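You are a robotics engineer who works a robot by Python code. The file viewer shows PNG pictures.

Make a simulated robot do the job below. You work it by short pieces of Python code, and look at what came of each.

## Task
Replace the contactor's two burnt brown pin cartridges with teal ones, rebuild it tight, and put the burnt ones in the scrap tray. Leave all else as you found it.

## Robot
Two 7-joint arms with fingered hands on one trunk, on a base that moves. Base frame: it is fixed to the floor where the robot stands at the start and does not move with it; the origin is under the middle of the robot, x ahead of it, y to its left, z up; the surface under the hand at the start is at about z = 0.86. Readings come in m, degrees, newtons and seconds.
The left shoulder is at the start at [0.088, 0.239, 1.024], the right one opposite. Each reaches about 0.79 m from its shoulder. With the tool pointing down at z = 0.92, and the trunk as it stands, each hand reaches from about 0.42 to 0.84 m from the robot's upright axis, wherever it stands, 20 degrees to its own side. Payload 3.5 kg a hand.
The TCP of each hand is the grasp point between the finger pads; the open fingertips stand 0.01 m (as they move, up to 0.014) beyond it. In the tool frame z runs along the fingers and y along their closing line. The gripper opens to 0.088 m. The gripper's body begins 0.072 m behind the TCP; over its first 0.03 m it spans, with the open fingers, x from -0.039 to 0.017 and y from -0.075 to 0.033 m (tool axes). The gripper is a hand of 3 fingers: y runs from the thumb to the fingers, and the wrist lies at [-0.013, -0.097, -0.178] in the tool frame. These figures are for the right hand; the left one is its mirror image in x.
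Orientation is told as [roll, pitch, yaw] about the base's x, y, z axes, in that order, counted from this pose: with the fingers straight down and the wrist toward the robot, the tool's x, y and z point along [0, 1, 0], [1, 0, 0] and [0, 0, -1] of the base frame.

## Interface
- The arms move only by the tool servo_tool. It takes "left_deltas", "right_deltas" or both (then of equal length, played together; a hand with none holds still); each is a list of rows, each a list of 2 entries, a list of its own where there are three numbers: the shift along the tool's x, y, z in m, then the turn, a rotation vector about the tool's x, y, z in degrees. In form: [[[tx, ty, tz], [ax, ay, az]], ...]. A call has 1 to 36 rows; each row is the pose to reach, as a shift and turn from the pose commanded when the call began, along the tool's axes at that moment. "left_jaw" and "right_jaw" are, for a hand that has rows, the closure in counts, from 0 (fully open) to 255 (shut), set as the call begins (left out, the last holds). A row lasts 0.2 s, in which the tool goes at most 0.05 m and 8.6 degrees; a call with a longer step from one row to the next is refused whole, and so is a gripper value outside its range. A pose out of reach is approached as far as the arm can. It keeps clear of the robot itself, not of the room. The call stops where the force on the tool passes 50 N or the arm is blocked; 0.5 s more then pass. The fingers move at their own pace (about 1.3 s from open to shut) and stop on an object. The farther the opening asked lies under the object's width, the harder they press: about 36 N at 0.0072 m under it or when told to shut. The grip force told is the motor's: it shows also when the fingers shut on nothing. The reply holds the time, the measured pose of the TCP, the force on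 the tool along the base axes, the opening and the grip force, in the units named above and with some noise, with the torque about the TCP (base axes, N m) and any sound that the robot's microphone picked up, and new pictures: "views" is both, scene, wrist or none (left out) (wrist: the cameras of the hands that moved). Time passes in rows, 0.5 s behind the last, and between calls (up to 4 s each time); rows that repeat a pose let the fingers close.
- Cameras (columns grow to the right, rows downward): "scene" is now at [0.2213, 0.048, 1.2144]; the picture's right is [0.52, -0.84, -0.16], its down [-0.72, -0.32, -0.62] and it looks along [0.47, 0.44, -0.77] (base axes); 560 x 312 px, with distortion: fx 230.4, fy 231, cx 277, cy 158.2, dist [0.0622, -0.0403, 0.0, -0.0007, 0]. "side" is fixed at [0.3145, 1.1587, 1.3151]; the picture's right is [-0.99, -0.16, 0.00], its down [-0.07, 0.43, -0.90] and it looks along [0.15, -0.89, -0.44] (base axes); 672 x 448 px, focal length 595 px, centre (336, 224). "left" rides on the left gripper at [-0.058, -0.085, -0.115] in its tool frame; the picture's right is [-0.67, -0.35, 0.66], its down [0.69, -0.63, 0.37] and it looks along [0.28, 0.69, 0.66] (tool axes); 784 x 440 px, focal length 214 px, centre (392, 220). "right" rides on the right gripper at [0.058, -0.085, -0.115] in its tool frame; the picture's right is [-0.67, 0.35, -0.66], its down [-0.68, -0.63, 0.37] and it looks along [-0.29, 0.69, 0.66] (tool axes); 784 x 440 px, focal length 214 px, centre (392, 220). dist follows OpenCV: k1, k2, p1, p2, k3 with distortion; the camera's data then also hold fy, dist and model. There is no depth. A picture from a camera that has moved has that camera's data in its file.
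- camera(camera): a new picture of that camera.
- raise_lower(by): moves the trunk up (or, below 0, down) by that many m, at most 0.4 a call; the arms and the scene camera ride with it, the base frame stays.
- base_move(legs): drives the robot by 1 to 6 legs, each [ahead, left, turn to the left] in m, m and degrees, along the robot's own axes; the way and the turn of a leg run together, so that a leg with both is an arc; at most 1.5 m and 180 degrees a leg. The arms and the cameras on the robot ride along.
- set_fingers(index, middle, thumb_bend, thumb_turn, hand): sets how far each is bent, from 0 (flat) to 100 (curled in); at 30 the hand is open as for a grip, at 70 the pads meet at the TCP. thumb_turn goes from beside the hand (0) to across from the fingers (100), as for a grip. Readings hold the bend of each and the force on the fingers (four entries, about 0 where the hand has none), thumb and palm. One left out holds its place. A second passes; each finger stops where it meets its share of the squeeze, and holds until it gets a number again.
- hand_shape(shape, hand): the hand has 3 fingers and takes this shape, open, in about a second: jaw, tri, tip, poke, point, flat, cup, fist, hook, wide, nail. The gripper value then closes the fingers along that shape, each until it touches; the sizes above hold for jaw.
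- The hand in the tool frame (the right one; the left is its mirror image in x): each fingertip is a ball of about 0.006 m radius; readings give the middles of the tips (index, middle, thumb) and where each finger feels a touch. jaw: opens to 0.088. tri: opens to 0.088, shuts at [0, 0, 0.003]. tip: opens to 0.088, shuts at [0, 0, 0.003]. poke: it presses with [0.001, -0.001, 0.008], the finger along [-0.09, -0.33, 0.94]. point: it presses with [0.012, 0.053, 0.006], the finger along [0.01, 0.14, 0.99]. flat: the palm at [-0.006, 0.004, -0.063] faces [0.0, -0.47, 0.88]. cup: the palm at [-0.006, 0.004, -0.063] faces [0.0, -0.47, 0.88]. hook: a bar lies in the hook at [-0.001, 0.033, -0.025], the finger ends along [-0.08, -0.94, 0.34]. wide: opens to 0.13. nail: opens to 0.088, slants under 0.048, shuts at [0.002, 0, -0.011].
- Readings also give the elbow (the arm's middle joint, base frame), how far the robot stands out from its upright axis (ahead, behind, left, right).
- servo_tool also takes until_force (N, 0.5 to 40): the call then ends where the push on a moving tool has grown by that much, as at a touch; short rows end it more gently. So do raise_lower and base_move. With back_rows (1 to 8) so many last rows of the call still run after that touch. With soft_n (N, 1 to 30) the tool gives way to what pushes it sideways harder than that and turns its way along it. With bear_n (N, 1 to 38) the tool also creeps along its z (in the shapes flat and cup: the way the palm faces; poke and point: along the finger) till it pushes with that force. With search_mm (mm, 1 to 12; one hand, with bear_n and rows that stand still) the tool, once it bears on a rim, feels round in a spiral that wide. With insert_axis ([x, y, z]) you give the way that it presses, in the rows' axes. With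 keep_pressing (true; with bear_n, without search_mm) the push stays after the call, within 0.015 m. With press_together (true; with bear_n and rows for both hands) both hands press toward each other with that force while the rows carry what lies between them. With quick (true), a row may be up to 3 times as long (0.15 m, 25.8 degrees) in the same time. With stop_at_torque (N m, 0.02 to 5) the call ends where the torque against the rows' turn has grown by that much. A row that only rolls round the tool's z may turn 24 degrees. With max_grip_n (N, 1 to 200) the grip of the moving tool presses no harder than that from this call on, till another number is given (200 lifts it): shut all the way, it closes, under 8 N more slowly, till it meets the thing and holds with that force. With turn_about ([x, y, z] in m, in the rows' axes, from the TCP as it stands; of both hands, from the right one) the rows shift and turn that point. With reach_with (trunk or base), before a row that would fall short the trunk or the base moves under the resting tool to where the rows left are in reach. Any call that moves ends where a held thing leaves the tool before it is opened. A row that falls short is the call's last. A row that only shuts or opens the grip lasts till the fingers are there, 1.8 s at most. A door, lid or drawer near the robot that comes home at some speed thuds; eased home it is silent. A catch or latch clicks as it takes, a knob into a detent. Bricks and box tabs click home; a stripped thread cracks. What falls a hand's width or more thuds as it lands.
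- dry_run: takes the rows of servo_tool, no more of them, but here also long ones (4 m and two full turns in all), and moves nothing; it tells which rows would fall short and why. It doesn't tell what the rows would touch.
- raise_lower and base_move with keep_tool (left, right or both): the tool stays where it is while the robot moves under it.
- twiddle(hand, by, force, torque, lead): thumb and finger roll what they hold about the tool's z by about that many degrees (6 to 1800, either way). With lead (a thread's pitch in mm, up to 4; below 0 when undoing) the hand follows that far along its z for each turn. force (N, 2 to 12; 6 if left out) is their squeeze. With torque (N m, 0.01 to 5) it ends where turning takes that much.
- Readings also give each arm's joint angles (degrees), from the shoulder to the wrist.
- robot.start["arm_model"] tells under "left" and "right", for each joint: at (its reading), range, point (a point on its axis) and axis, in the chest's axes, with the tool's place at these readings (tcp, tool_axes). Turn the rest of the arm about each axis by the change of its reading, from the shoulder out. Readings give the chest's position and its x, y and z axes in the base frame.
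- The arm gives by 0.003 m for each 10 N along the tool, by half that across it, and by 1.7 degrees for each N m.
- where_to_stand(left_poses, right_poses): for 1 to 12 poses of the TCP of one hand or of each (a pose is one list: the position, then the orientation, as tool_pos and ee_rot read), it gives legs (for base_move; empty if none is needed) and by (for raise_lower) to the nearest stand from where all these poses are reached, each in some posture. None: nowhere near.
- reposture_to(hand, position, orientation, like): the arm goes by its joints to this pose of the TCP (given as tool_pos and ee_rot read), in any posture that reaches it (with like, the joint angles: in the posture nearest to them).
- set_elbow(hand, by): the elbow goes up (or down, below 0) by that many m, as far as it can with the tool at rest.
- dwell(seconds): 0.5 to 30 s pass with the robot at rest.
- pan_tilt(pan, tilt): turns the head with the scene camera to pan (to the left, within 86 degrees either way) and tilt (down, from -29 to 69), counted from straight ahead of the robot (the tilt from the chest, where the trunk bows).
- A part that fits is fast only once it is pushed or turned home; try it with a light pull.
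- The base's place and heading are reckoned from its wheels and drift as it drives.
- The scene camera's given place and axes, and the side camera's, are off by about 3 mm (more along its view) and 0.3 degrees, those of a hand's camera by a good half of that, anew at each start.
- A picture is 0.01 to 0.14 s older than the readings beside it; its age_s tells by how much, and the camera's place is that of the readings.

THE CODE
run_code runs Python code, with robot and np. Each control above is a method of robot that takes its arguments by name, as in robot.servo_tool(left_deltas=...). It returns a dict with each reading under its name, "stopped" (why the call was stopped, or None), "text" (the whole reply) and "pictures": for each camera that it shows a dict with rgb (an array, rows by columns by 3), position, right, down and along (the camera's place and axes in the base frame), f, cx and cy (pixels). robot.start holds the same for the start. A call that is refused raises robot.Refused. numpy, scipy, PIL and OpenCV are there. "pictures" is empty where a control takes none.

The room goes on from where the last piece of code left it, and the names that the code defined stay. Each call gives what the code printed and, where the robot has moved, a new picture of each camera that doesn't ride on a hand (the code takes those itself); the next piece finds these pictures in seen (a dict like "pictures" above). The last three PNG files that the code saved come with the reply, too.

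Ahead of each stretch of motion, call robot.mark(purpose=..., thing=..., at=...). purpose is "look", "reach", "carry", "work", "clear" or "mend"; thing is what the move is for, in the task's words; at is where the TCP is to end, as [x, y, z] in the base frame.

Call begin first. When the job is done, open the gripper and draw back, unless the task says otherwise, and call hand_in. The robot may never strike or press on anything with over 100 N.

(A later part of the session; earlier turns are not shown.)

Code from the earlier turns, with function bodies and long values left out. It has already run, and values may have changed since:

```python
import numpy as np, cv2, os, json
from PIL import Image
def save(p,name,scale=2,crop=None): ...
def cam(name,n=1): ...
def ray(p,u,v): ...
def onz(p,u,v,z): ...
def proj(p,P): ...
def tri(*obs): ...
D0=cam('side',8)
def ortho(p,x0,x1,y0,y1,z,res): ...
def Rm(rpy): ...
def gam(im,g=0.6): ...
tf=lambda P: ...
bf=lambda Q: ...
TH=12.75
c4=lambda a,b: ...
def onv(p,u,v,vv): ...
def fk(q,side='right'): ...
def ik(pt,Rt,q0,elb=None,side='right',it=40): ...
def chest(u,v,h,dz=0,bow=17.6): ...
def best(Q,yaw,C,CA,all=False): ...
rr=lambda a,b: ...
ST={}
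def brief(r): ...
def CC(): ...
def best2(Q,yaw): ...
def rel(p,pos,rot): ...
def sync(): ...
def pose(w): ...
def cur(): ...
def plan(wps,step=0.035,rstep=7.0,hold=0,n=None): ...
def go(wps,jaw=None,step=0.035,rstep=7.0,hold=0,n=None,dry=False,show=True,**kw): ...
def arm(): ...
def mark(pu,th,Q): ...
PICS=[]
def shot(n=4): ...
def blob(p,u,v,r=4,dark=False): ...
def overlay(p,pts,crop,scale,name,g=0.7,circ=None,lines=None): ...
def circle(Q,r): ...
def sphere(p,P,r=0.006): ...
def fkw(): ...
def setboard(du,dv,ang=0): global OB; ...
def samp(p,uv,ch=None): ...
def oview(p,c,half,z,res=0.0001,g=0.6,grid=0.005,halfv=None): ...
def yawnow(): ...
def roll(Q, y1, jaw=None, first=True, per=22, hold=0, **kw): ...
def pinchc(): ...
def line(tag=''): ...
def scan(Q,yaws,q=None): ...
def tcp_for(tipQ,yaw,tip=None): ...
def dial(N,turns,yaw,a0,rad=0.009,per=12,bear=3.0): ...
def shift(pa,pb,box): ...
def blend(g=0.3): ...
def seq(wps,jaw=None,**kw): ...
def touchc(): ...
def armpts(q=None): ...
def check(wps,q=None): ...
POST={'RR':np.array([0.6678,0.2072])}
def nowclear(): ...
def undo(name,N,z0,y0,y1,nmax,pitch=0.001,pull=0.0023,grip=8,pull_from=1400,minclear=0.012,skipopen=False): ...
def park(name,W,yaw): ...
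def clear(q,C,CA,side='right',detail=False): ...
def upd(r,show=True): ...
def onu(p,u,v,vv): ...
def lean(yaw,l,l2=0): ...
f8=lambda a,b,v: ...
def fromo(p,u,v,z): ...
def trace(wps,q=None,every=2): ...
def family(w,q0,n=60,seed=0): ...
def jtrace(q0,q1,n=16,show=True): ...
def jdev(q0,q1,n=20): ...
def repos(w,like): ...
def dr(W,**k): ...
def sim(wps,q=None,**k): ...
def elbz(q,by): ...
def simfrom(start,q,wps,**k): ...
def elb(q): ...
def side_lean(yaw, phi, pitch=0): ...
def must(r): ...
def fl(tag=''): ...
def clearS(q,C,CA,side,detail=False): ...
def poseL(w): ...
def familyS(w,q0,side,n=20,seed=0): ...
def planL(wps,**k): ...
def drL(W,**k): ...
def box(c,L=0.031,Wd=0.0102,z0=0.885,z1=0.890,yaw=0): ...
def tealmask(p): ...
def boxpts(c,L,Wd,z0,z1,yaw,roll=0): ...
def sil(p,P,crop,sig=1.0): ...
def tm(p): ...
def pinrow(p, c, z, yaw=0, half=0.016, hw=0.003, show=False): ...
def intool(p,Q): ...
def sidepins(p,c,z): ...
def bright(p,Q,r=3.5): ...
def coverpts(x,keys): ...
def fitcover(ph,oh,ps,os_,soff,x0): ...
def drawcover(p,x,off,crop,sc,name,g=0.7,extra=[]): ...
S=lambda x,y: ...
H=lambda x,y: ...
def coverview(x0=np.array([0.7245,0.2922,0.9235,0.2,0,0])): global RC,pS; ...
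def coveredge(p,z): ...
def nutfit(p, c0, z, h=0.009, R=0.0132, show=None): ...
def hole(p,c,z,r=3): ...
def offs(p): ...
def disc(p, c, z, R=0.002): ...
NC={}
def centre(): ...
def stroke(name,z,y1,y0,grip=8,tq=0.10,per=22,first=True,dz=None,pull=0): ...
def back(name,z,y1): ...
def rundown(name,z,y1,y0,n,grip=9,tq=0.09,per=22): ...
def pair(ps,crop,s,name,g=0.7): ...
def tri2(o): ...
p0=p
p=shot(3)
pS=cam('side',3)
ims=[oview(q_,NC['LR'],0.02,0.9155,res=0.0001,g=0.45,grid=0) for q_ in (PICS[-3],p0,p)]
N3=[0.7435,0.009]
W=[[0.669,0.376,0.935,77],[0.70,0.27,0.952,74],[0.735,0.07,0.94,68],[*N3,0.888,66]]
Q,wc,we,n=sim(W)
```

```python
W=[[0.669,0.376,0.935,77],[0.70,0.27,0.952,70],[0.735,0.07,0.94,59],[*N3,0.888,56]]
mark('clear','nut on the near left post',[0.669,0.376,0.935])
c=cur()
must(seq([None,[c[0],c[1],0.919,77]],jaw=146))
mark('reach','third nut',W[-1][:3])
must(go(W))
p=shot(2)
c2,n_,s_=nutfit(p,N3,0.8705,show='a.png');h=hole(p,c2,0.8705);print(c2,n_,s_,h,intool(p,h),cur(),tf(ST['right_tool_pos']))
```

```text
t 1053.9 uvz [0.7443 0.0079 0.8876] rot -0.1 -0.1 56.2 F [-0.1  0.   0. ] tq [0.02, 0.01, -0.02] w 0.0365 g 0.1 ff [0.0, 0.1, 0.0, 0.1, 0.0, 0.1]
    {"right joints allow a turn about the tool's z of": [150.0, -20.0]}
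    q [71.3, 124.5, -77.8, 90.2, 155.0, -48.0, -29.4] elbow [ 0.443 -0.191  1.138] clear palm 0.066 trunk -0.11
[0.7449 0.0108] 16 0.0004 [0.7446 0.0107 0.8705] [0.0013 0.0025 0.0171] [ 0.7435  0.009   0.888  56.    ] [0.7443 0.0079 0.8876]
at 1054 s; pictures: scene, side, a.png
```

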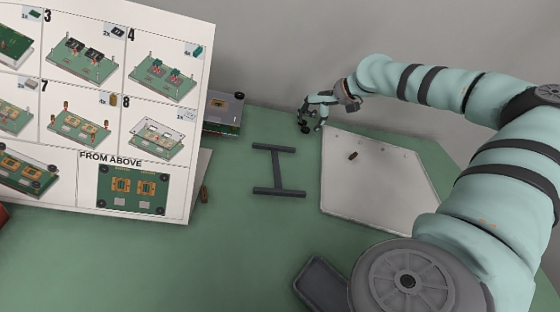

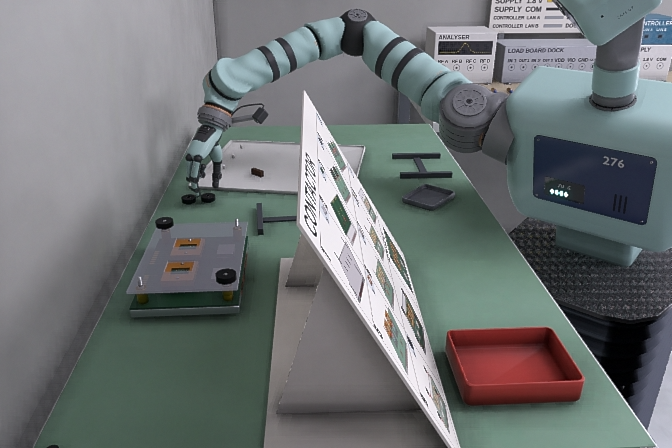

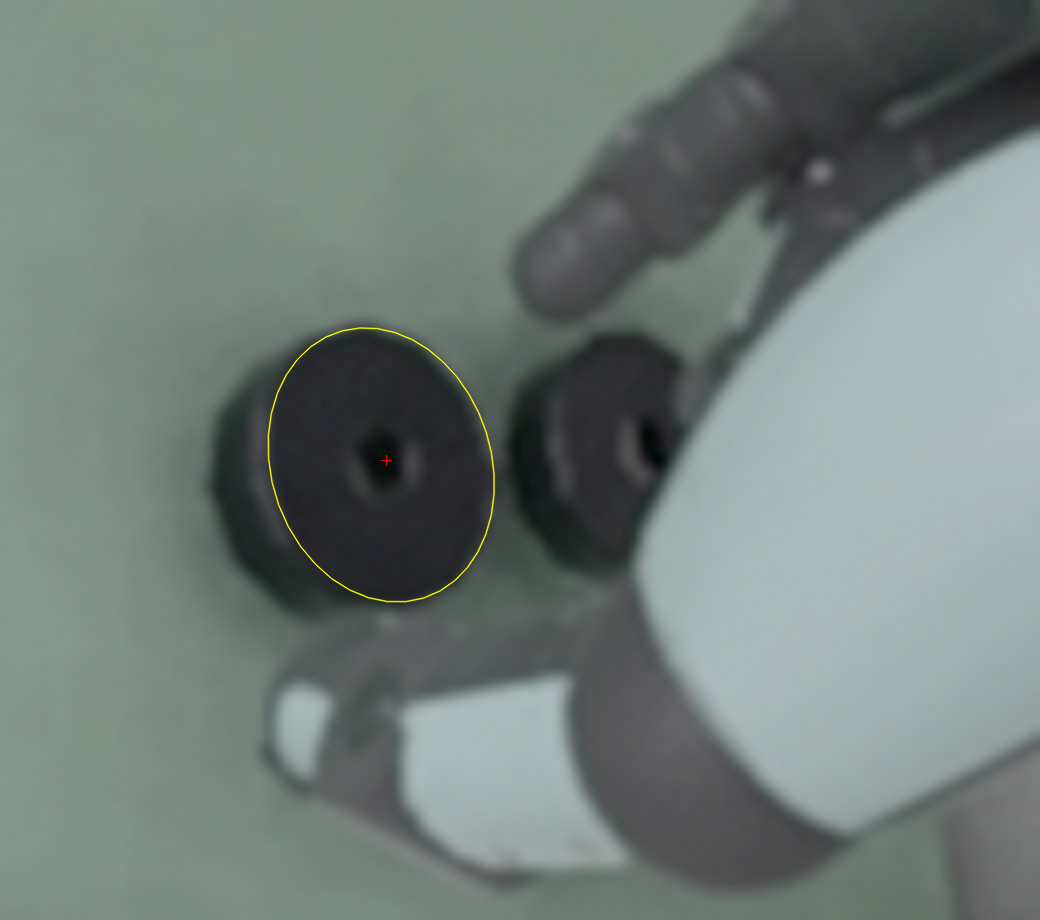

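```python
N3=[0.7435,0.0108]
r=go([[*N3,0.879,56],[*N3,0.8685,56]],step=0.005,until_force=2.5)
z_=tf(ST['right_tool_pos'])[2]
assert z_<0.872
must(seq([None],jaw=255,max_grip_n=9)); line()
print(ST['right_touch'],centre(),ST['right_finger forces'])
p=shot(2);h=hole(p,centre(),0.8705);print(h,intool(p,h))
save(p,'a.png',6,[330,200,460,320])
c=cur()
for y1 in (70,):
    W=[[c[0],c[1],0.895,56],[0.748,0.09,0.945,58],[0.76,0.25,0.955,64],[0.776,0.355,0.945,y1],[0.7792,0.3778,0.930,y1]]
    Q,wc,we,n=sim(W);print(y1,Q[::4].round(),Q[-1].round(),wc,we,n)
C,CA=CC()
for rng in (range(70,110,5),range(70,-20,-6)):
    q=Q[-1]
    for y in rng:
        p1,R1=pose([0.7792,0.3778,0.915,y]);q,e=ik(CA.T@(p1-C),CA.T@R1,q,it=40);d=clear(q,C,CA,detail=True);k=min(d,key=d.get)
        print(y,q.round(),round(e,4),k,round(d[k],3))
```

```text
STOPPED: stopped in row 5 (right hand): the force on the tool changed by as much as was asked; the commanded pose now lies on the row's line, as far along as the tool got
t 1055.7 uvz [0.7429 0.0105 0.8701] rot -0.1 -0.1 56.3 F [-0.5 -0.4  0. ] tq [0.0, -0.03, -0.02] w 0.0366 g 0.1 ff [0.1, 0.0, 0.1, 0.0, 0.1, 0.1]
    {"right joints allow a turn about the tool's z of": [30.0, -20.0], 'stopped in row 5 (right hand)': "the force on the tool changed by as much as was asked; the commanded pose now lies on the row's line, as far along as the tool got"}
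    q [71.0, 123.5, -79.7, 91.0, 154.9, -44.7, -31.5] elbow [ 0.448 -0.19   1.138] clear palm 0.066 trunk -0.11
 t 1057.1 [0.743  0.0104 0.8701] [-0.1, -0.1] 56.2 F [-0.4 -0.2  1.4] tz 0.02 w 0.0216 g 9.0 pc [0.7419 0.0087 0.868 ]
[[0.001, 0.0123, 0.0032], None, [-0.0015, -0.0151, 0.0018]] [0.7424 0.0091] [7.9, 0.0, 0.0, 0.0, 7.8, 0.0]
[0.7446 0.0106 0.8705] [-0.0012  0.0011 -0.0004]
70 [[ 71. 124. -77.  90. 154. -48. -28.]
 [ 70. 115. -57.  87. 140. -62.  -4.]
 [ 82.  91. -50.  76. 123. -78.  13.]
 [ 95.  66. -51.  48. 117. -84.   4.]] [ 98.  57. -52.  36. 115. -82.  -1.] 0.028124253896988607 2.395838324028053e-06 15
70 [ 96.  58. -52.  38. 114. -80.  -1.] 0.0 palm 0.028
75 [ 98.  55. -50.  31. 117. -83.  -9.] 0.0 disc 0.026
80 [100.  51. -49.  21. 120. -87. -19.] 0.0 disc 0.017
85 [101.  50. -46.  17. 121. -91. -24.] 0.0058 disc 0.014
90 [ 95.  52. -33.  28. 114. -97. -20.] 0.0209 disc 0.019
95 [  93.   47.   -6.   28.   95. -109.  -22.] 0.0273 disc 0.017
100 [  93.   41.   24.   28.   71. -118.  -27.] 0.0379 disc 0.01
105 [  93.   39.   36.   28.   63. -123.  -31.] 0.051 disc 0.006
70 [ 96.  58. -52.  38. 114. -80.  -1.] 0.0 palm 0.028
64 [ 96.  60. -55.  43. 111. -77.   8.] 0.0 palm 0.028
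58 [ 96.  61. -57.  48. 107. -75.  17.] 0.0 palm 0.029
52 [ 96.  62. -59.  51. 103. -74.  26.] 0.0 palm 0.029
46 [ 97.  63. -62.  53. 100. -75.  35.] 0.0 palm 0.029
40 [ 98.  63. -64.  55.  97. -75.  45.] 0.0 palm 0.03
34 [ 99.  63. -66.  56.  94. -77.  53.] 0.0 palm 0.03
28 [100.  62. -68.  57.  92. -80.  62.] 0.0 palm 0.03
22 [101.  61. -69.  56.  91. -82.  70.] 0.0 palm 0.031
16 [102.  60. -71.  55.  90. -86.  77.] 0.0 palm 0.031
10 [103.  59. -72.  54.  90. -89.  85.] 0.0 palm 0.032
4 [104.  57. -74.  52.  90. -93.  91.] 0.0 palm 0.032
-2 [105.  54. -75.  49.  90. -96.  97.] 0.0 palm 0.033
-8 [ 106.   52.  -76.   45.   91. -100.  103.] 0.0 fore2 0.026
-14 [ 107.   49.  -76.   40.   92. -103.  108.] 0.0 fore 0.015
at 1057 s; pictures: scene, side, a.png
```

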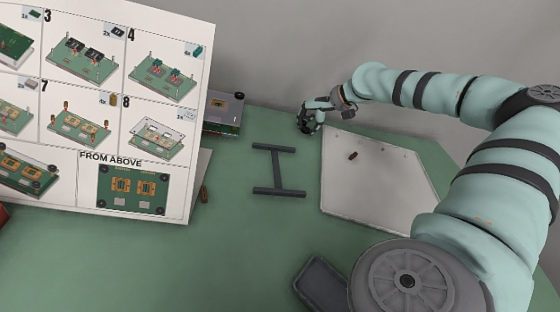

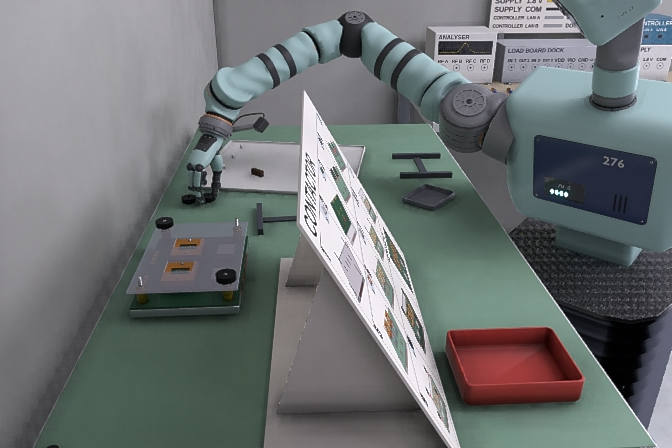

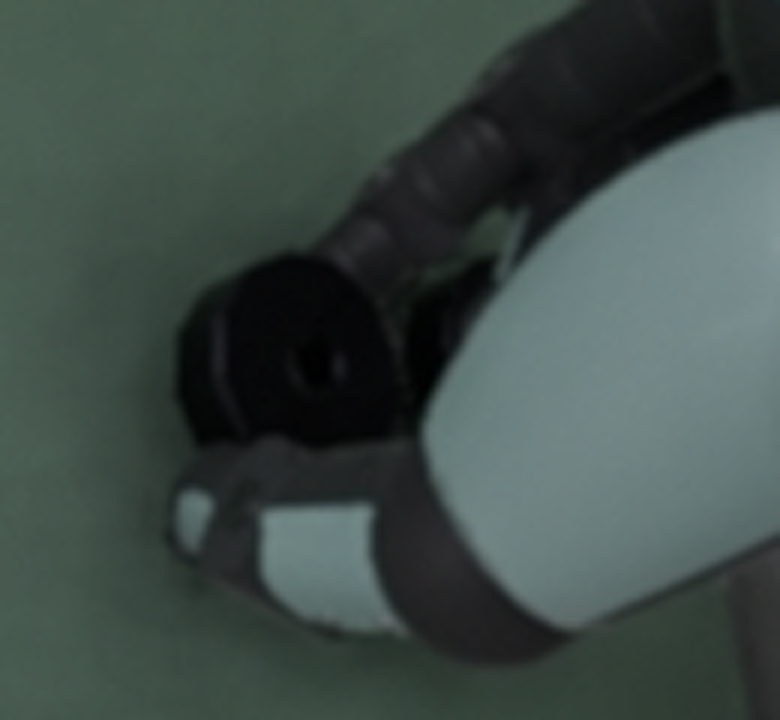

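```python
W=[[c[0],c[1],0.895,56],[0.746,0.09,0.945,58],[0.755,0.25,0.955,64],[0.775,0.355,0.945,70],[0.7787,0.3773,0.930,70]]
t=dr(W,step=0.03);print(t);assert 'every row' in t[1]
mark('carry','third nut to the far left post',W[-1][:3])
must(go(W,step=0.03))
p=shot(3);pS=cam('side',4);q=offs(pS)
tc=tf(ST['right_tool_pos']);h=hole(p,tc[:2],tc[2]+0.001);print('hole',h,intool(p,h),'tcp',tc,ST['right_touch'],centre())
Image.fromarray(oview(p,POST['LW'],0.022,0.8995,res=0.00007,g=0.6,grid=0.005)).save('a.png')
overlay(q,[bf([*POST['LW'],z]) for z in (0.8995,0.9155)]+[bf(h)],[112,250,162,305],16,'b.png',g=0.6,lines=[circle([*h[:2],h[2]],0.0132),circle([*h[:2],h[2]-0.008],0.0132)])
```

```text
(18, 'every row is in reach')
t 1061.8 uvz [0.7814 0.3767 0.9307] rot 0.0 0.2 69.5 F [ 0.2  0.4 -0.3] tq [0.01, -0.02, -0.03] w 0.0211 g 9.2 ff [7.7, 0.1, 0.1, 0.0, 7.7, 0.0]
    {"right joints allow a turn about the tool's z of": [90.0, -10.0]}
    q [98.1, 58.6, -52.4, 37.7, 115.0, -82.2, 0.0] elbow [0.547 0.095 1.05 ] clear palm 0.029 trunk -0.11
hole [0.7812 0.3766 0.9317] [ 0.0002 -0.0002 -0.001 ] tcp [0.7814 0.3767 0.9307] [[0.0008, 0.0115, 0.0033], None, [-0.0012, -0.0144, 0.0028]] [0.7811 0.3753]
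at 1062 s; pictures: scene, side, a.png, b.png
```

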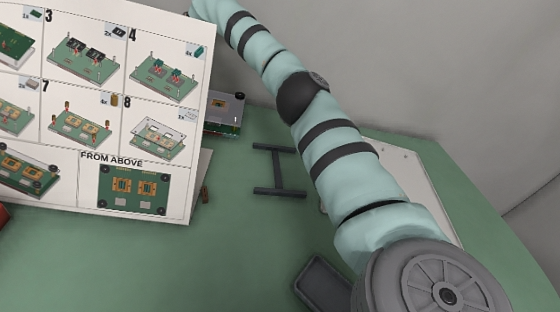

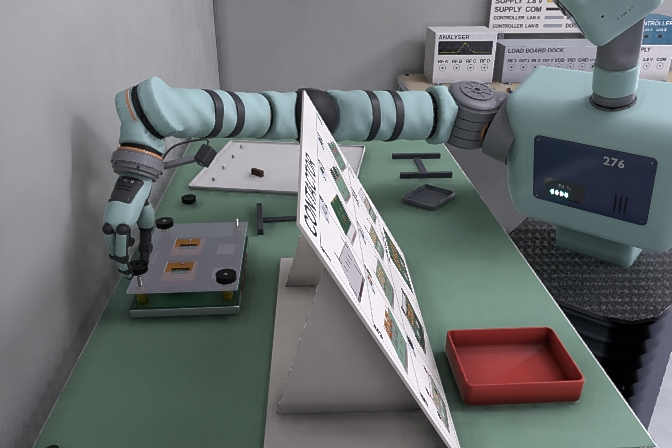

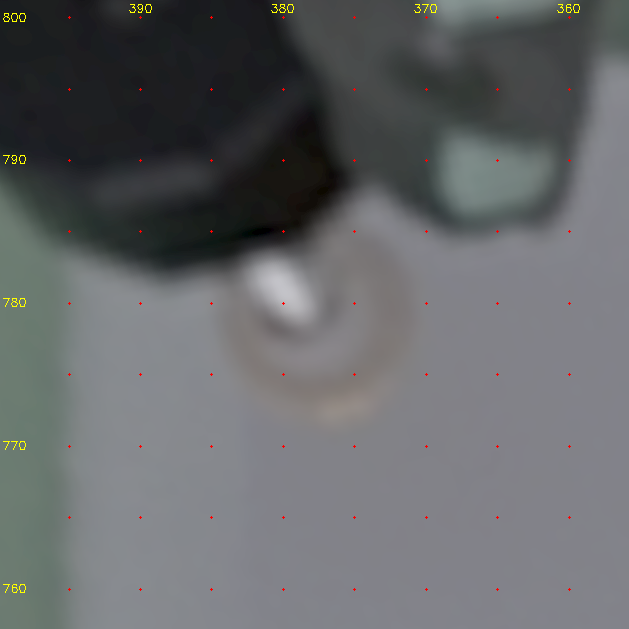

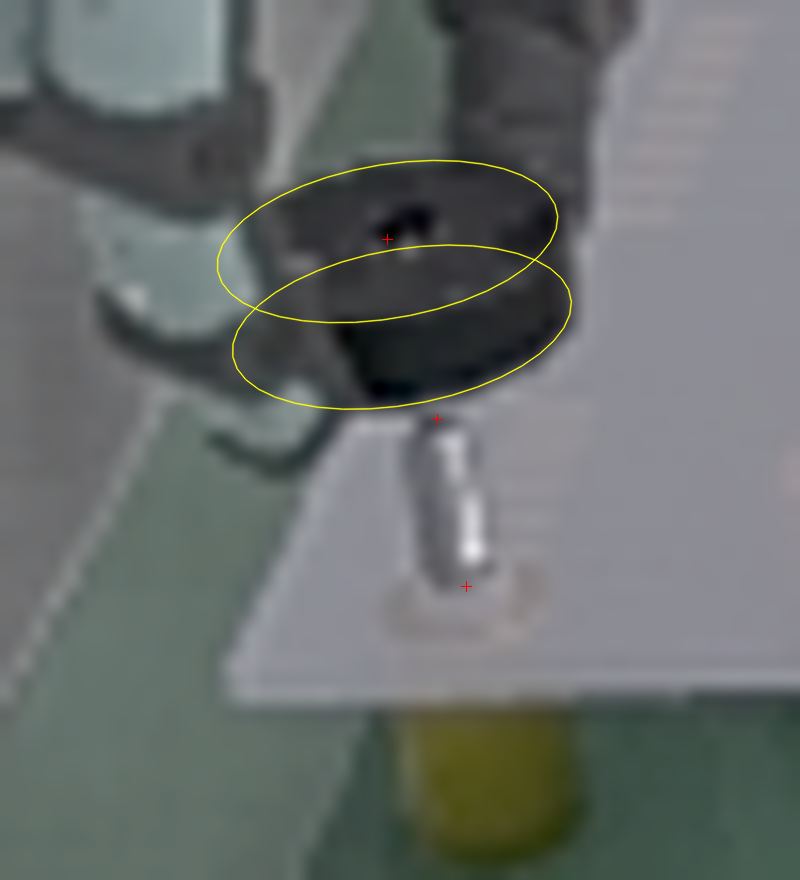

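```python
xh=proj(p,bf(h))
P_,e=tri((p,*xh),(q,112+404/16,250+228/16));H=tf(P_);print('hole',H,e,intool(p,H))
xr=proj(p,bf([0.7788,0.3775,0.8995]))
P_,e=tri((p,*xr),(q,112+463/16,250+595/16));Rg=tf(P_);print('ring',Rg,e)
print(Rg[:2]-H[:2],cur())
```

```text
hole [0.7801 0.376  0.9326] [array([-0.4, -0.1]), array([-0.2, -0.1])] [ 0.0009 -0.0011 -0.0019]
ring [0.7794 0.3778 0.8987] [array([0.2, 0. ]), array([0.1, 0. ])]
[-0.0007  0.0018] [ 0.7787  0.3773  0.93   70.    ]
at 1062 s; pictures: none, as the robot has not moved
```

```python
mark('carry','third nut onto the far left post',[0.778,0.379,0.916])
r=go([[0.7781,0.3789,0.927,70],[0.7781,0.3789,0.915,70]],step=0.003,until_force=1.8)
print(cur(),ST['right_touch'],centre())
p=shot(2);pS=cam('side',3)
save(p,'a.png',6,[330,200,460,320]);pair([D0,pS],[112,255,172,315],8,'b.png')
```

```text
STOPPED: stopped in row 7 (right hand): the force on the tool changed by as much as was asked; the commanded pose now lies on the row's line, as far along as the tool got
t 1063.7 uvz [0.7805 0.3792 0.9169] rot 0.0 0.2 69.5 F [-1.1 -1.8 -1.3] tq [0.0, 0.0, -0.03] w 0.0205 g 8.8 ff [7.4, 0.0, 0.0, 0.1, 8.9, 0.0]
    {"right joints allow a turn about the tool's z of": [90.0, -10.0], 'stopped in row 7 (right hand)': "the force on the tool changed by as much as was asked; the commanded pose now lies on the row's line, as far along as the tool got"}
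    q [96.6, 58.3, -52.2, 38.4, 114.3, -80.7, -0.3] elbow [0.548 0.092 1.043] clear palm 0.029 trunk -0.11
[ 0.7805  0.3792  0.9169 69.45  ] [[0.0006, 0.011, 0.0024], None, [-0.0004, -0.0146, 0.0026]] [0.7798 0.3775]
at 1064 s; pictures: scene, side, a.png, b.png
```

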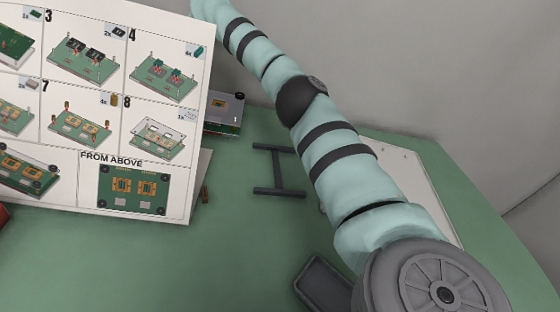

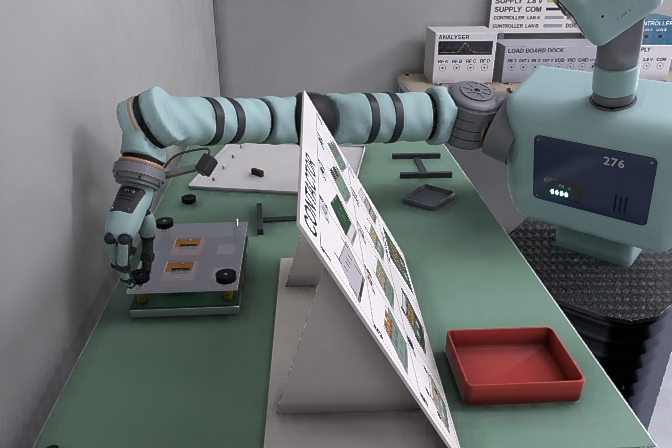

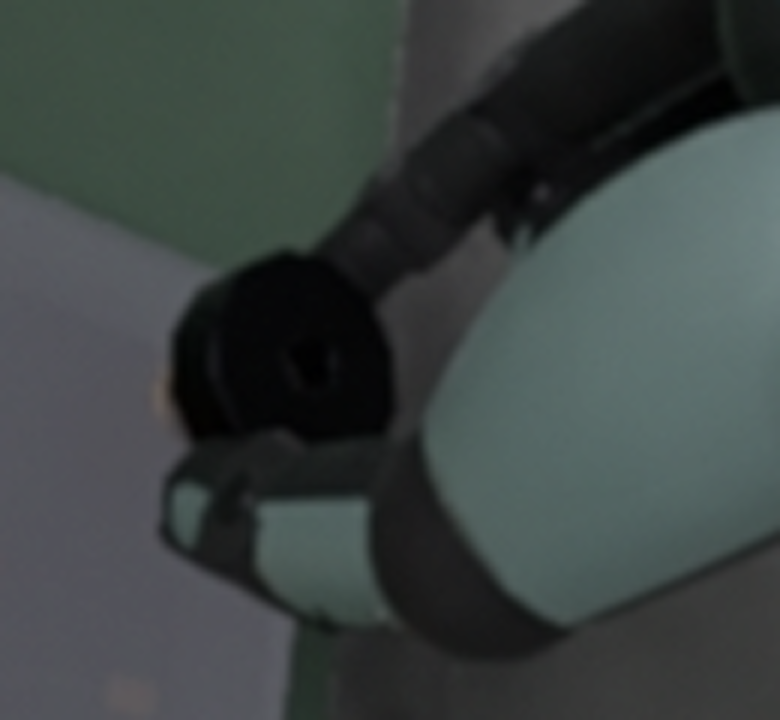

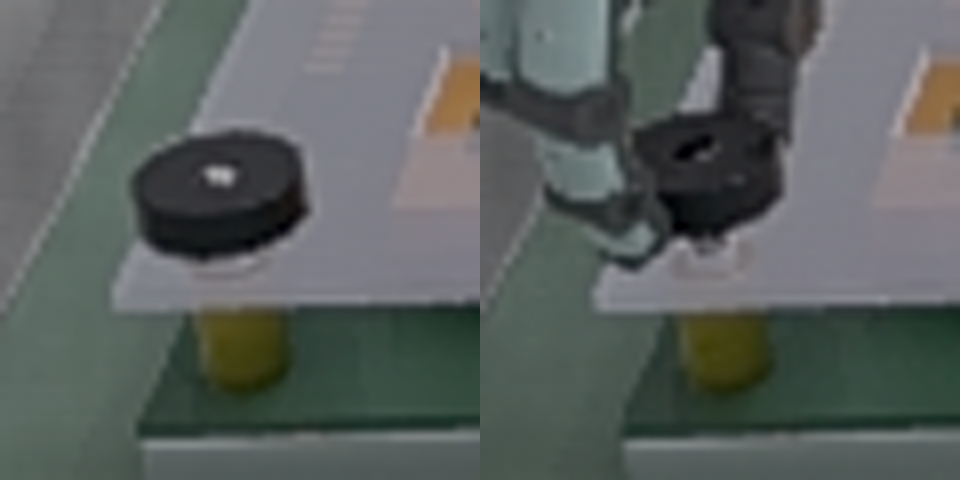

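```python
NC['LW']=np.array([0.7799,0.3780])
mark('work','nut on the far left post',[0.780,0.378,0.916])
r=stroke('LW',0.9163,69.45,8,grip=9,tq=0.09,per=13,first=False,dz=0.0006)
C,CA=CC();print(ST['right_joint angles'],ST['right_touch'],{k:round(v,3) for k,v in clear(np.array(ST['right_joint angles']),C,CA,detail=True).items()})
if not r['stopped']:
    print(rundown('LW',0.916,72,4,1,per=23))
    C,CA=CC();print(ST['right_joint angles'],ST['right_touch'],{k:round(v,3) for k,v in clear(np.array(ST['right_joint angles']),C,CA,detail=True).items()})
p=shot(2);pS=cam('side',3)
pair([D0,pS],[112,255,172,315],8,'b.png')
```

```text
LW 61 t 1065.4 [0.7804 0.3769 0.9174] 8 F [ 1.9 -1.6  1.1] w 0.0204 g 8.7 tz 0.02 c [0.7796 0.3763] tz_ 0.0024 0.034
[102.7, 58.9, -70.0, 55.0, 88.8, -92.0, 87.4] [[0.0, 0.0115, 0.0025], None, [-0.0008, -0.0132, 0.0024]] {'upper': np.float64(0.099), 'fore': np.float64(0.058), 'fore2': np.float64(0.043), 'disc': np.float64(0.075), 'wrist': np.float64(0.083), 'cam': np.float64(0.105), 'palm': np.float64(0.034), 'knuck': np.float64(0.04), 'thumb': np.float64(0.083)}
LW 129 t 1069.6 [0.7804 0.3767 0.9165] 4 F [ 0.9  0.8 -0.7] w 0.0206 g 3.5 tz 0.02 c [0.7795 0.3763] tz_ 0.0024 0.034
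      trunk -0.11 [0.0127, 0.1355, 1.0219] [-0.0171, 0.0761, 59.9]
on
[104.6, 58.1, -73.8, 53.7, 90.4, -93.2, 91.9] [[0.0001, 0.0125, 0.003], None, [-0.0007, -0.0143, 0.0017]] {'upper': np.float64(0.093), 'fore': np.float64(0.051), 'fore2': np.float64(0.039), 'disc': np.float64(0.074), 'wrist': np.float64(0.082), 'cam': np.float64(0.105), 'palm': np.float64(0.034), 'knuck': np.float64(0.039), 'thumb': np.float64(0.082)}
at 1070 s; pictures: scene, side, b.png
```

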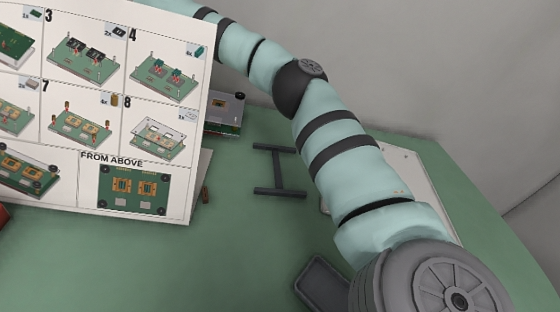

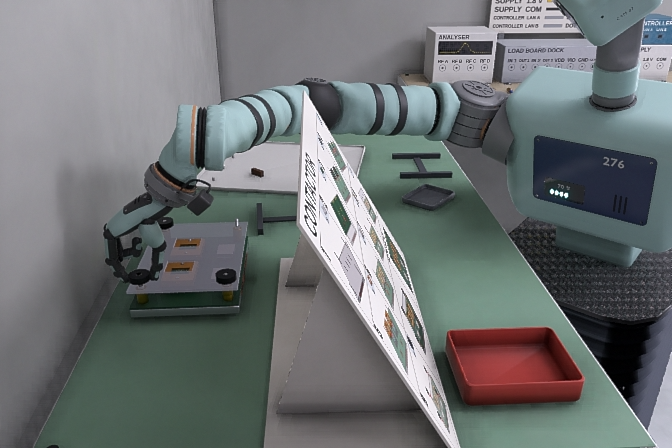

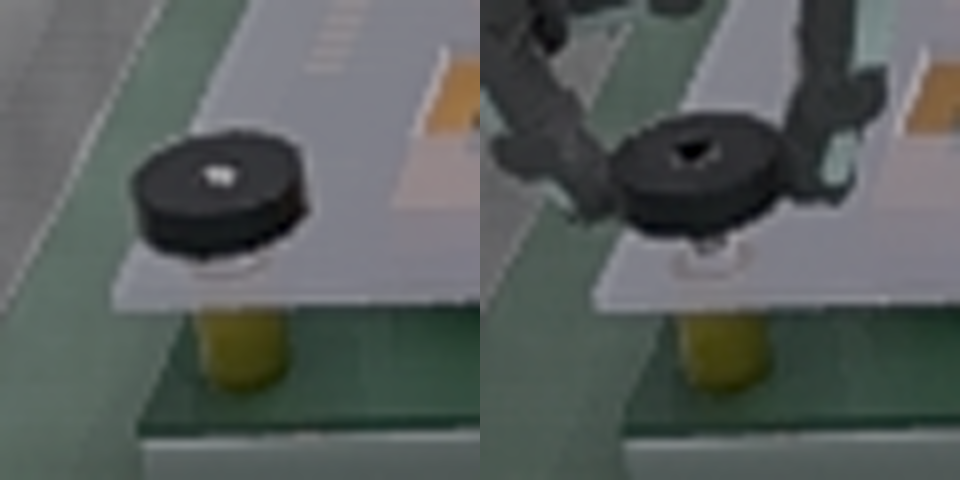

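```python
print(rundown('LW',0.9153,72,2,4,per=18))
print(ST['right_joint angles'],ST['right_touch'],ST['right_elbow'])
c=cur()
r=go([[c[0],c[1],c[2]+0.0025,c[3]]],step=0.001,until_force=2.5)
print(ST['right_touch'])
p=shot(2);pS=cam('side',3)
pair([D0,pS],[112,255,172,315],8,'b.png')
```

```text
LW 199 t 1074.0 [0.7811 0.3751 0.9141] 2 F [ 1.1 -1.4  0.6] w 0.0196 g 9.2 tz 0.03 c [0.7805 0.3754] tz_ 0.0032 0.034
      trunk -0.11 [0.0132, 0.1362, 1.0193] [-0.0171, 0.0761, 59.9]
LW 269 t 1078.6 [0.7792 0.3767 0.916 ] 2 F [-1.2  1.7  0.7] w 0.0204 g 8.7 tz 0.04 c [0.779  0.3769] tz_ 0.0025 0.034
      trunk -0.11 [0.0127, 0.1358, 1.0213] [-0.0171, 0.0761, 59.9]
LW 339 t 1083.4 [0.7794 0.3755 0.9152] 2 F [ 0.1 -0.5  0.1] w 0.0221 g 9.0 tz 0.04 c [0.779  0.3751] tz_ 0.0028 0.034
      trunk -0.11 [0.0134, 0.1365, 1.0189] [-0.0171, 0.0761, 59.9]
LW 410 t 1088.3 [0.7794 0.3768 0.9153] 2 F [ 1.1  1.7 -0.2] w 0.021 g 8.9 tz 0.05 c [0.7792 0.3769] tz_ 0.003 0.035
      trunk -0.11 [0.0136, 0.1366, 1.0192] [-0.0171, 0.0761, 59.9]
on
[106.2, 58.0, -77.2, 53.8, 91.9, -93.6, 95.0] [[-0.0004, 0.0132, 0.0039], None, [0.0006, -0.0136, 0.0021]] [0.5009, 0.2256, 1.0728]
STOPPED: stopped in row 4 (right hand): the force on the tool changed by as much as was asked; the commanded pose now lies on the row's line, as far along as the tool got
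t 1089.6 uvz [0.7791 0.3757 0.9156] rot -0.1 -0.2 1.8 F [0.8 2.5 0.2] tq [0.01, 0.02, 0.03] w 0.0209 g 9.1 ff [9.3, 0.1, 0.0, 0.0, 8.5, 0.0]
    {"right joints allow a turn about the tool's z of": [30.0, -80.0], 'stopped in row 4 (right hand)': "the force on the tool changed by as much as was asked; the commanded pose now lies on the row's line, as far along as the tool got"}
    q [106.2, 58.1, -77.2, 53.7, 91.9, -93.6, 94.9] elbow [0.538 0.109 1.073] clear palm 0.034 trunk -0.109
[[-0.0003, 0.0132, 0.0029], None, [0.0018, -0.0129, 0.0015]]
at 1090 s; pictures: scene, side, b.png
```

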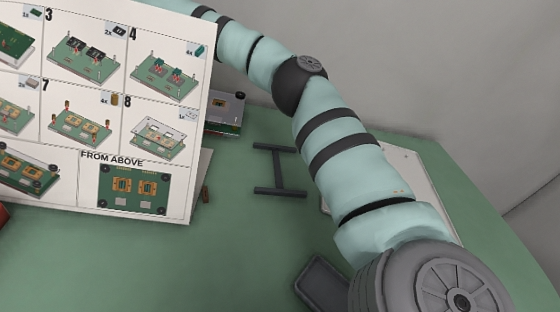

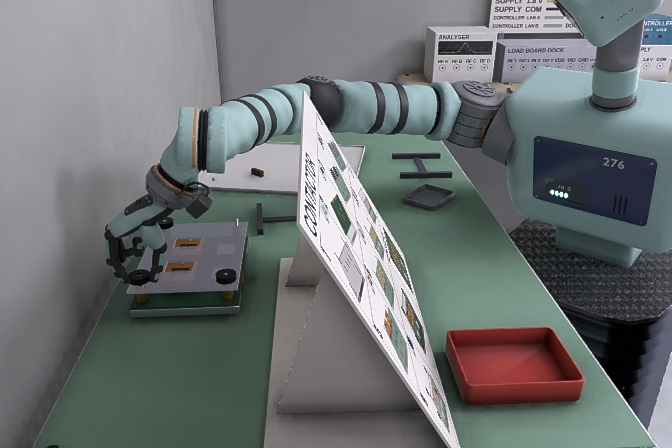

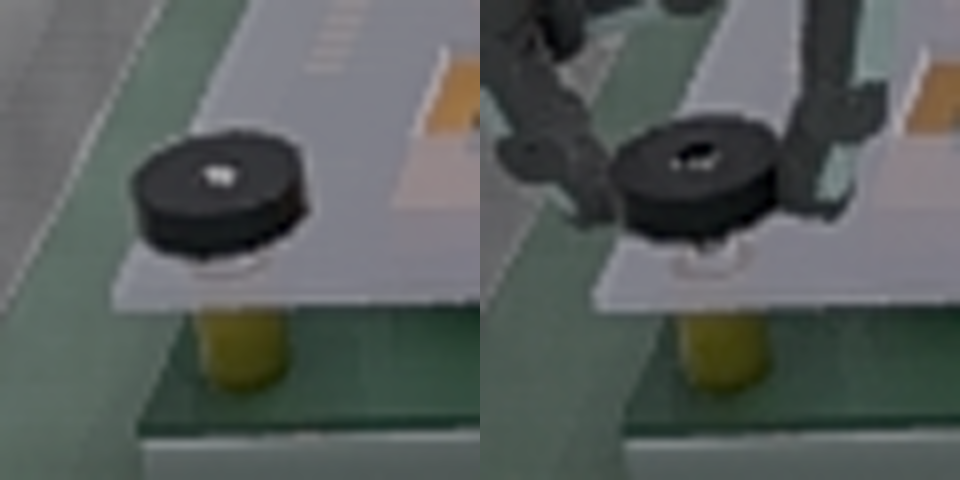

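```python
s=rundown('LW',0.915,72,2,6,per=18)
if s=='on': s=rundown('LW',0.9146,72,2,6,per=18)
print(s,ST['right_joint angles'],ST['right_elbow'])
p=shot(2);pS=cam('side',3)
pair([D0,pS],[112,255,172,315],8,'b.png')
```

```text
LW 480 t 1094.4 [0.7786 0.3765 0.9158] 2 F [-1.  -0.9  0.7] w 0.0248 g 7.6 tz 0.04 c [0.7789 0.3757] tz_ 0.002 0.034
      trunk -0.109 [0.0133, 0.1365, 1.0186] [-0.0171, 0.0761, 59.9]
LW 550 t 1099.0 [0.7804 0.3765 0.9158] 2 F [-2.6 -0.2 -0.6] w 0.0243 g 9.2 tz 0.03 c [0.7805 0.3771] tz_ 0.002 0.034
      trunk -0.109 [0.0131, 0.1366, 1.0187] [-0.0171, 0.0761, 59.9]
LW 620 t 1103.7 [0.7812 0.3767 0.9157] 2 F [-3.3 -2.8  0.2] w 0.0207 g 9.0 tz 0.0 c [0.7805 0.3757] tz_ 0.0024 0.033
      trunk -0.109 [0.013, 0.1374, 1.0203] [-0.0172, 0.0761, 59.9]
LW 690 t 1108.3 [0.7801 0.3758 0.9154] 2 F [ 0.5 -3.3  0.5] w 0.0185 g 9.2 tz 0.04 c [0.7799 0.3765] tz_ 0.0032 0.034
      trunk -0.109 [0.0128, 0.1346, 1.0228] [-0.0171, 0.0761, 59.9]
LW 760 t 1113.7 [0.7789 0.3763 0.9148] 2 F [ 1.3 -2.1 -0.3] w 0.0168 g 9.3 tz -0.01 c [0.7778 0.3767] tz_ 0.0024 0.033
      trunk -0.109 [0.0149, 0.1366, 1.021] [-0.0171, 0.0761, 59.9]
LW 830 t 1118.7 [0.7789 0.3769 0.9148] 2 F [-0.1  0.7 -1.1] w 0.0208 g 8.9 tz 0.04 c [0.7793 0.3771] tz_ 0.0032 0.034
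      trunk -0.109 [0.0137, 0.1364, 1.0224] [-0.0171, 0.0761, 59.9]
LW 900 t 1123.2 [0.7797 0.3764 0.9143] 2 F [ 2.3 -0.5  0.3] w 0.022 g 9.1 tz 0.04 c [0.7799 0.3768] tz_ 0.0024 0.033
      trunk -0.109 [0.0143, 0.1365, 1.0226] [-0.0171, 0.0761, 59.9]
LW 970 t 1127.6 [0.7792 0.3751 0.9144] 2 F [0.6 0.4 0. ] w 0.0191 g 8.5 tz 0.01 c [0.7787 0.3748] tz_ 0.0022 0.033
      trunk -0.109 [0.0137, 0.1362, 1.0206] [-0.0171, 0.0761, 59.9]
LW 1041 t 1132.3 [0.7787 0.3761 0.9141] 2 F [-1.1  1.4  0.5] w 0.0218 g 8.8 tz 0.03 c [0.7797 0.3758] tz_ 0.0022 0.032
      trunk -0.109 [0.0136, 0.1361, 1.0221] [-0.0171, 0.0761, 59.9]
LW 1110 t 1136.7 [0.7786 0.3762 0.9147] 2 F [-0.6  1.   0.3] w 0.024 g 8.9 tz 0.05 c [0.7798 0.3761] tz_ 0.0029 0.031
      trunk -0.109 [0.0126, 0.1372, 1.0194] [-0.0171, 0.0761, 59.9]
LW 1181 t 1141.3 [0.7791 0.3764 0.9139] 2 F [-1.3  1.8 -1. ] w 0.0245 g 4.7 tz 0.02 c [0.7794 0.3783] tz_ 0.0026 0.032
      trunk -0.109 [0.0136, 0.1366, 1.0203] [-0.0171, 0.0762, 59.9]
LW 1251 t 1146.1 [0.7795 0.3777 0.9138] 2 F [-0.3 -0.9  0.6] w 0.0222 g 9.3 tz 0.01 c [0.7803 0.3772] tz_ 0.002 0.03
      trunk -0.109 [0.0133, 0.1379, 1.018] [-0.0171, 0.0761, 59.9]
on [111.1, 58.6, -88.1, 53.9, 97.3, -88.7, 94.7] [0.5018, 0.2273, 1.0886]
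at 1146 s; pictures: scene, side, b.png
```

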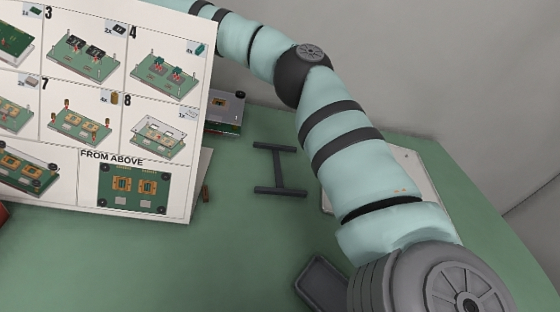

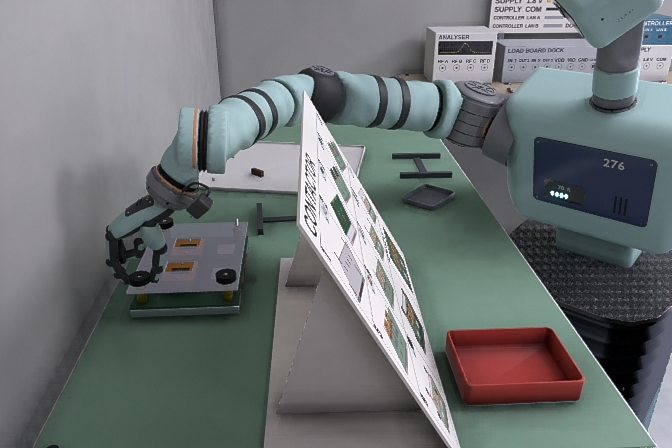

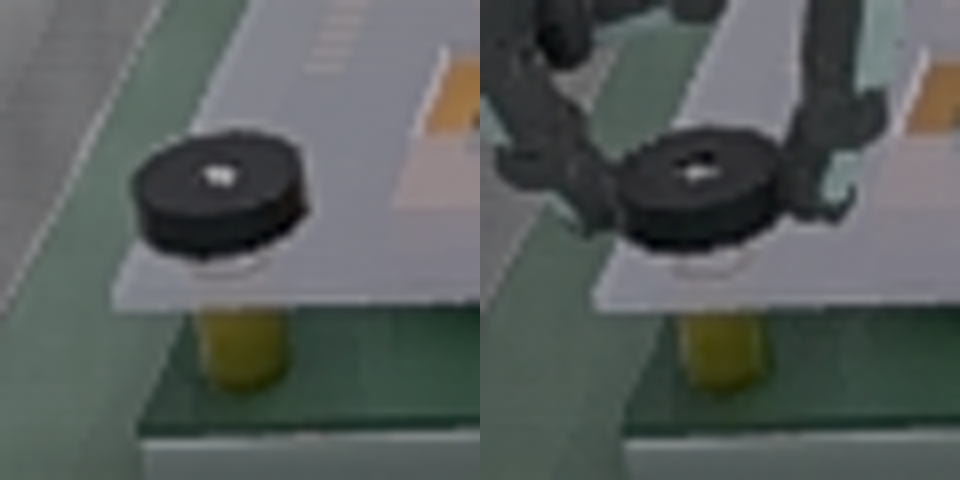

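```python
for i in range(8):
    s=rundown('LW',0.9142,72,5,1,per=17)
    if s!='on' or nowclear()<0.02: break
print(s,ST['right_joint angles'],ST['right_elbow'])
p=shot(2);pS=cam('side',3)
pair([D0,pS],[112,255,172,315],8,'b.png')
```

```text
LW 1318 t 1150.8 [0.7795 0.3776 0.9133] 5 F [ 0.   0.  -0.2] w 0.0197 g 8.7 tz 0.03 c [0.7795 0.3768] tz_ 0.002 0.032
      trunk -0.109 [0.0151, 0.1366, 1.0188] [-0.0171, 0.0761, 59.9]
LW 1385 t 1155.7 [0.7804 0.377  0.914 ] 5 F [ 0.2  1.1 -1. ] w 0.0247 g 9.0 tz 0.04 c [0.7804 0.3773] tz_ 0.0026 0.031
      trunk -0.109 [0.0133, 0.1377, 1.0191] [-0.0171, 0.0761, 59.9]
LW 1453 t 1160.1 [0.78   0.3767 0.9139] 5 F [0.2 0.3 1. ] w 0.0183 g 9.2 tz 0.02 c [0.7802 0.3771] tz_ 0.0024 0.031
      trunk -0.109 [0.013, 0.1378, 1.0188] [-0.0171, 0.0761, 59.9]
LW 1520 t 1165.0 [0.7811 0.3777 0.9142] 5 F [0.9 1.  0.3] w 0.0183 g 8.7 tz -0.02 c [0.7797 0.3781] tz_ 0.0026 0.031
      trunk -0.109 [0.0148, 0.1369, 1.0185] [-0.0171, 0.0761, 59.9]
LW 1587 t 1169.9 [0.7799 0.3759 0.9136] 5 F [ 0.5  2.3 -0.4] w 0.0209 g 8.9 tz 0.01 c [0.78   0.3767] tz_ 0.0026 0.031
      trunk -0.109 [0.0139, 0.1368, 1.0197] [-0.0171, 0.0761, 59.9]
LW 1654 t 1174.2 [0.7802 0.3756 0.9141] 5 F [ 0.5 -2.   0.5] w 0.0217 g 7.5 tz 0.05 c [0.7786 0.3758] tz_ 0.003 0.029
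      trunk -0.109 [0.0139, 0.1366, 1.0183] [-0.0171, 0.0761, 59.9]
STOPPED stopped in row 5 (right hand): the torque grew by the amount asked; the commanded pose is now the measured one
LW 1714 t 1179.1 [0.7804 0.3777 0.915 ] 13 F [1.5 2.  0. ] w 0.0186 g 9.8 tz 0.13 c [0.7795 0.3777] tz_ 0.003 0.032
      trunk -0.108 [0.0137, 0.1357, 1.0228] [-0.0171, 0.0761, 59.9]
stopped [111.8, 61.5, -92.3, 56.6, 98.8, -77.9, 81.4] [0.5047, 0.2086, 1.0993]
at 1179 s; pictures: scene, side, b.png
```

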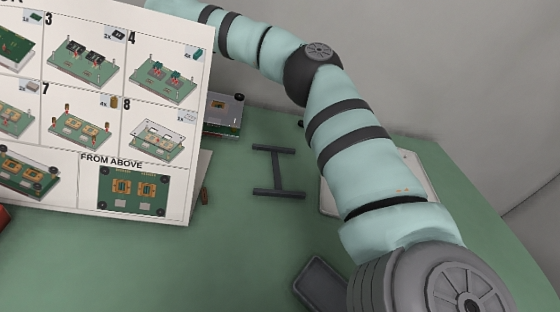

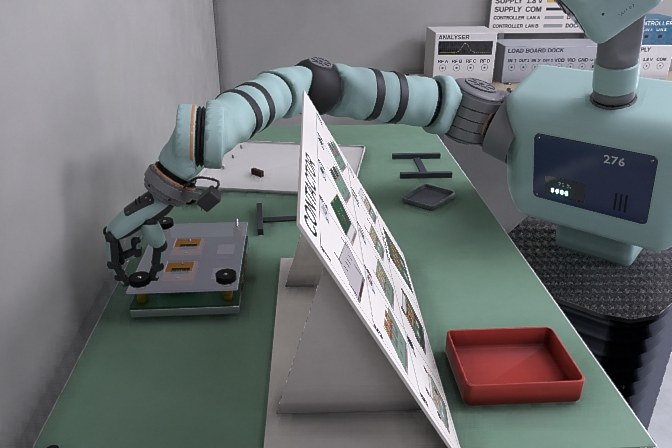

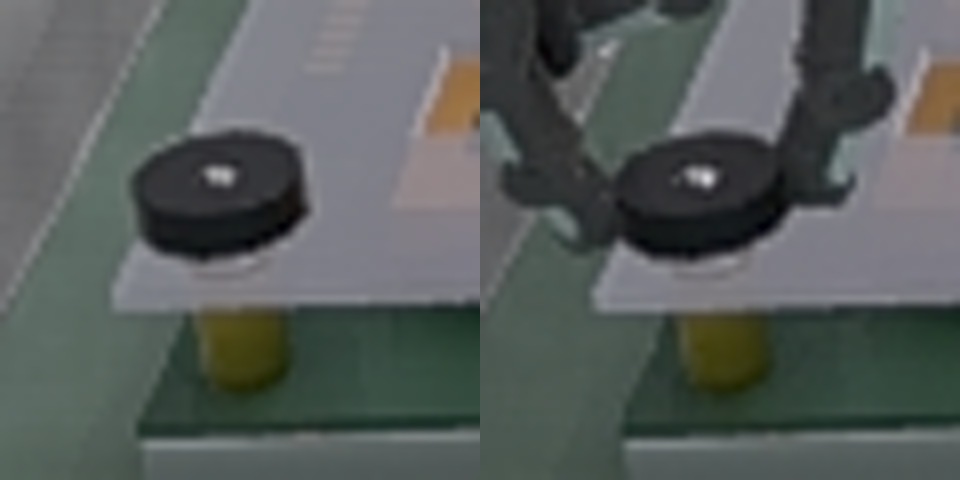

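```python
y=ST['right_ee_rot'][2]-TH
r=stroke('LW',0.9148,y,3,grip=13,tq=0.06,per=3.3,first=True,dz=0)
N4=[0.7800,0.0150]
c=cur()
W=[[0.778,0.376,0.935,c[3]+3],[0.772,0.27,0.955,18],[0.772,0.07,0.94,42],[*N4,0.888,48]]
Q,wc,we,n=sim(W);print(Q[::3].round(),Q[-1].round(),wc,we,n);print(dr(W))
```

```text
STOPPED stopped in row 4 (right hand): the torque grew by the amount asked; the commanded pose is now the measured one
LW 1719 t 1180.4 [0.7805 0.3776 0.915 ] 7 F [2.  1.9 0.3] w 0.0179 g 12.7 tz 0.22 c [0.7798 0.3773] tz_ 0.0026 0.032
[[113.  60. -92.  54. 100. -82.  83.]
 [114.  75. -91.  71. 101. -81.  80.]
 [111.  95. -89.  86. 103. -74.  64.]
 [107. 111. -89.  90. 115. -63.  31.]
 [105. 117. -95.  85. 130. -57.   3.]] [ 103.  118. -102.   83.  138.  -52.  -12.] 0.02824465340524154 3.823545007908371e-07 15
(15, 'every row is in reach')
at 1180 s; pictures: scene, side
```

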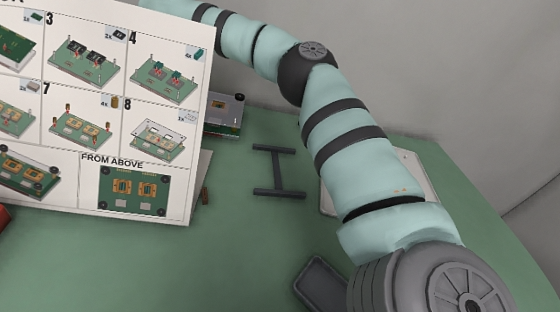

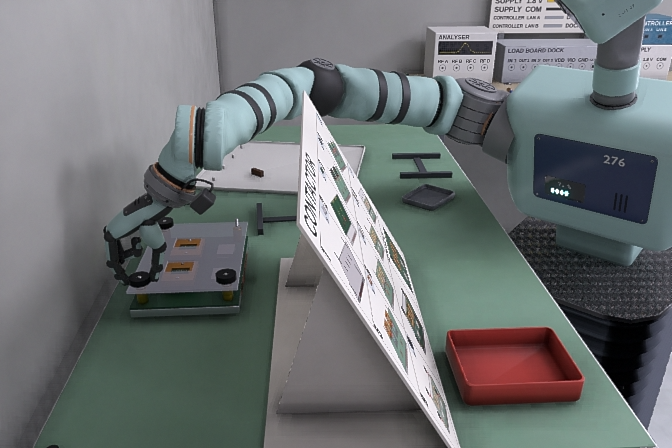

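```python
mark('clear','nut on the far left post',[0.778,0.376,0.935])
c=cur()
must(seq([None,[c[0]-0.0005,c[1],0.919,c[3]+1]],jaw=146))
mark('reach','fourth nut',W[-1][:3])
must(go(W))
p=shot(2)
c2,n_,s_=nutfit(p,N4,0.8705,show='a.png');h=hole(p,c2,0.8705);print(c2,n_,s_,h,intool(p,h),cur(),tf(ST['right_tool_pos']))
```

```text
t 1186.0 uvz [0.7773 0.0153 0.8874] rot 0.1 -0.1 47.5 F [ 0.5  0.4 -0.9] tq [0.03, -0.02, 0.01] w 0.0391 g 0.1 ff [0.1, 0.1, 0.1, 0.0, 0.0, 0.1]
    {"right joints allow a turn about the tool's z of": [120.0, -20.0]}
    q [104.2, 119.2, -101.9, 84.5, 136.2, -51.9, -9.9] elbow [ 0.462 -0.188  1.11 ] clear palm 0.033 trunk -0.112
[0.7802 0.0161] 22 0.0003 [0.7798 0.0162 0.8705] [-0.0013  0.0024  0.0169] [ 0.78   0.015  0.888 48.   ] [0.7773 0.0153 0.8874]
at 1186 s; pictures: scene, side, a.png
```

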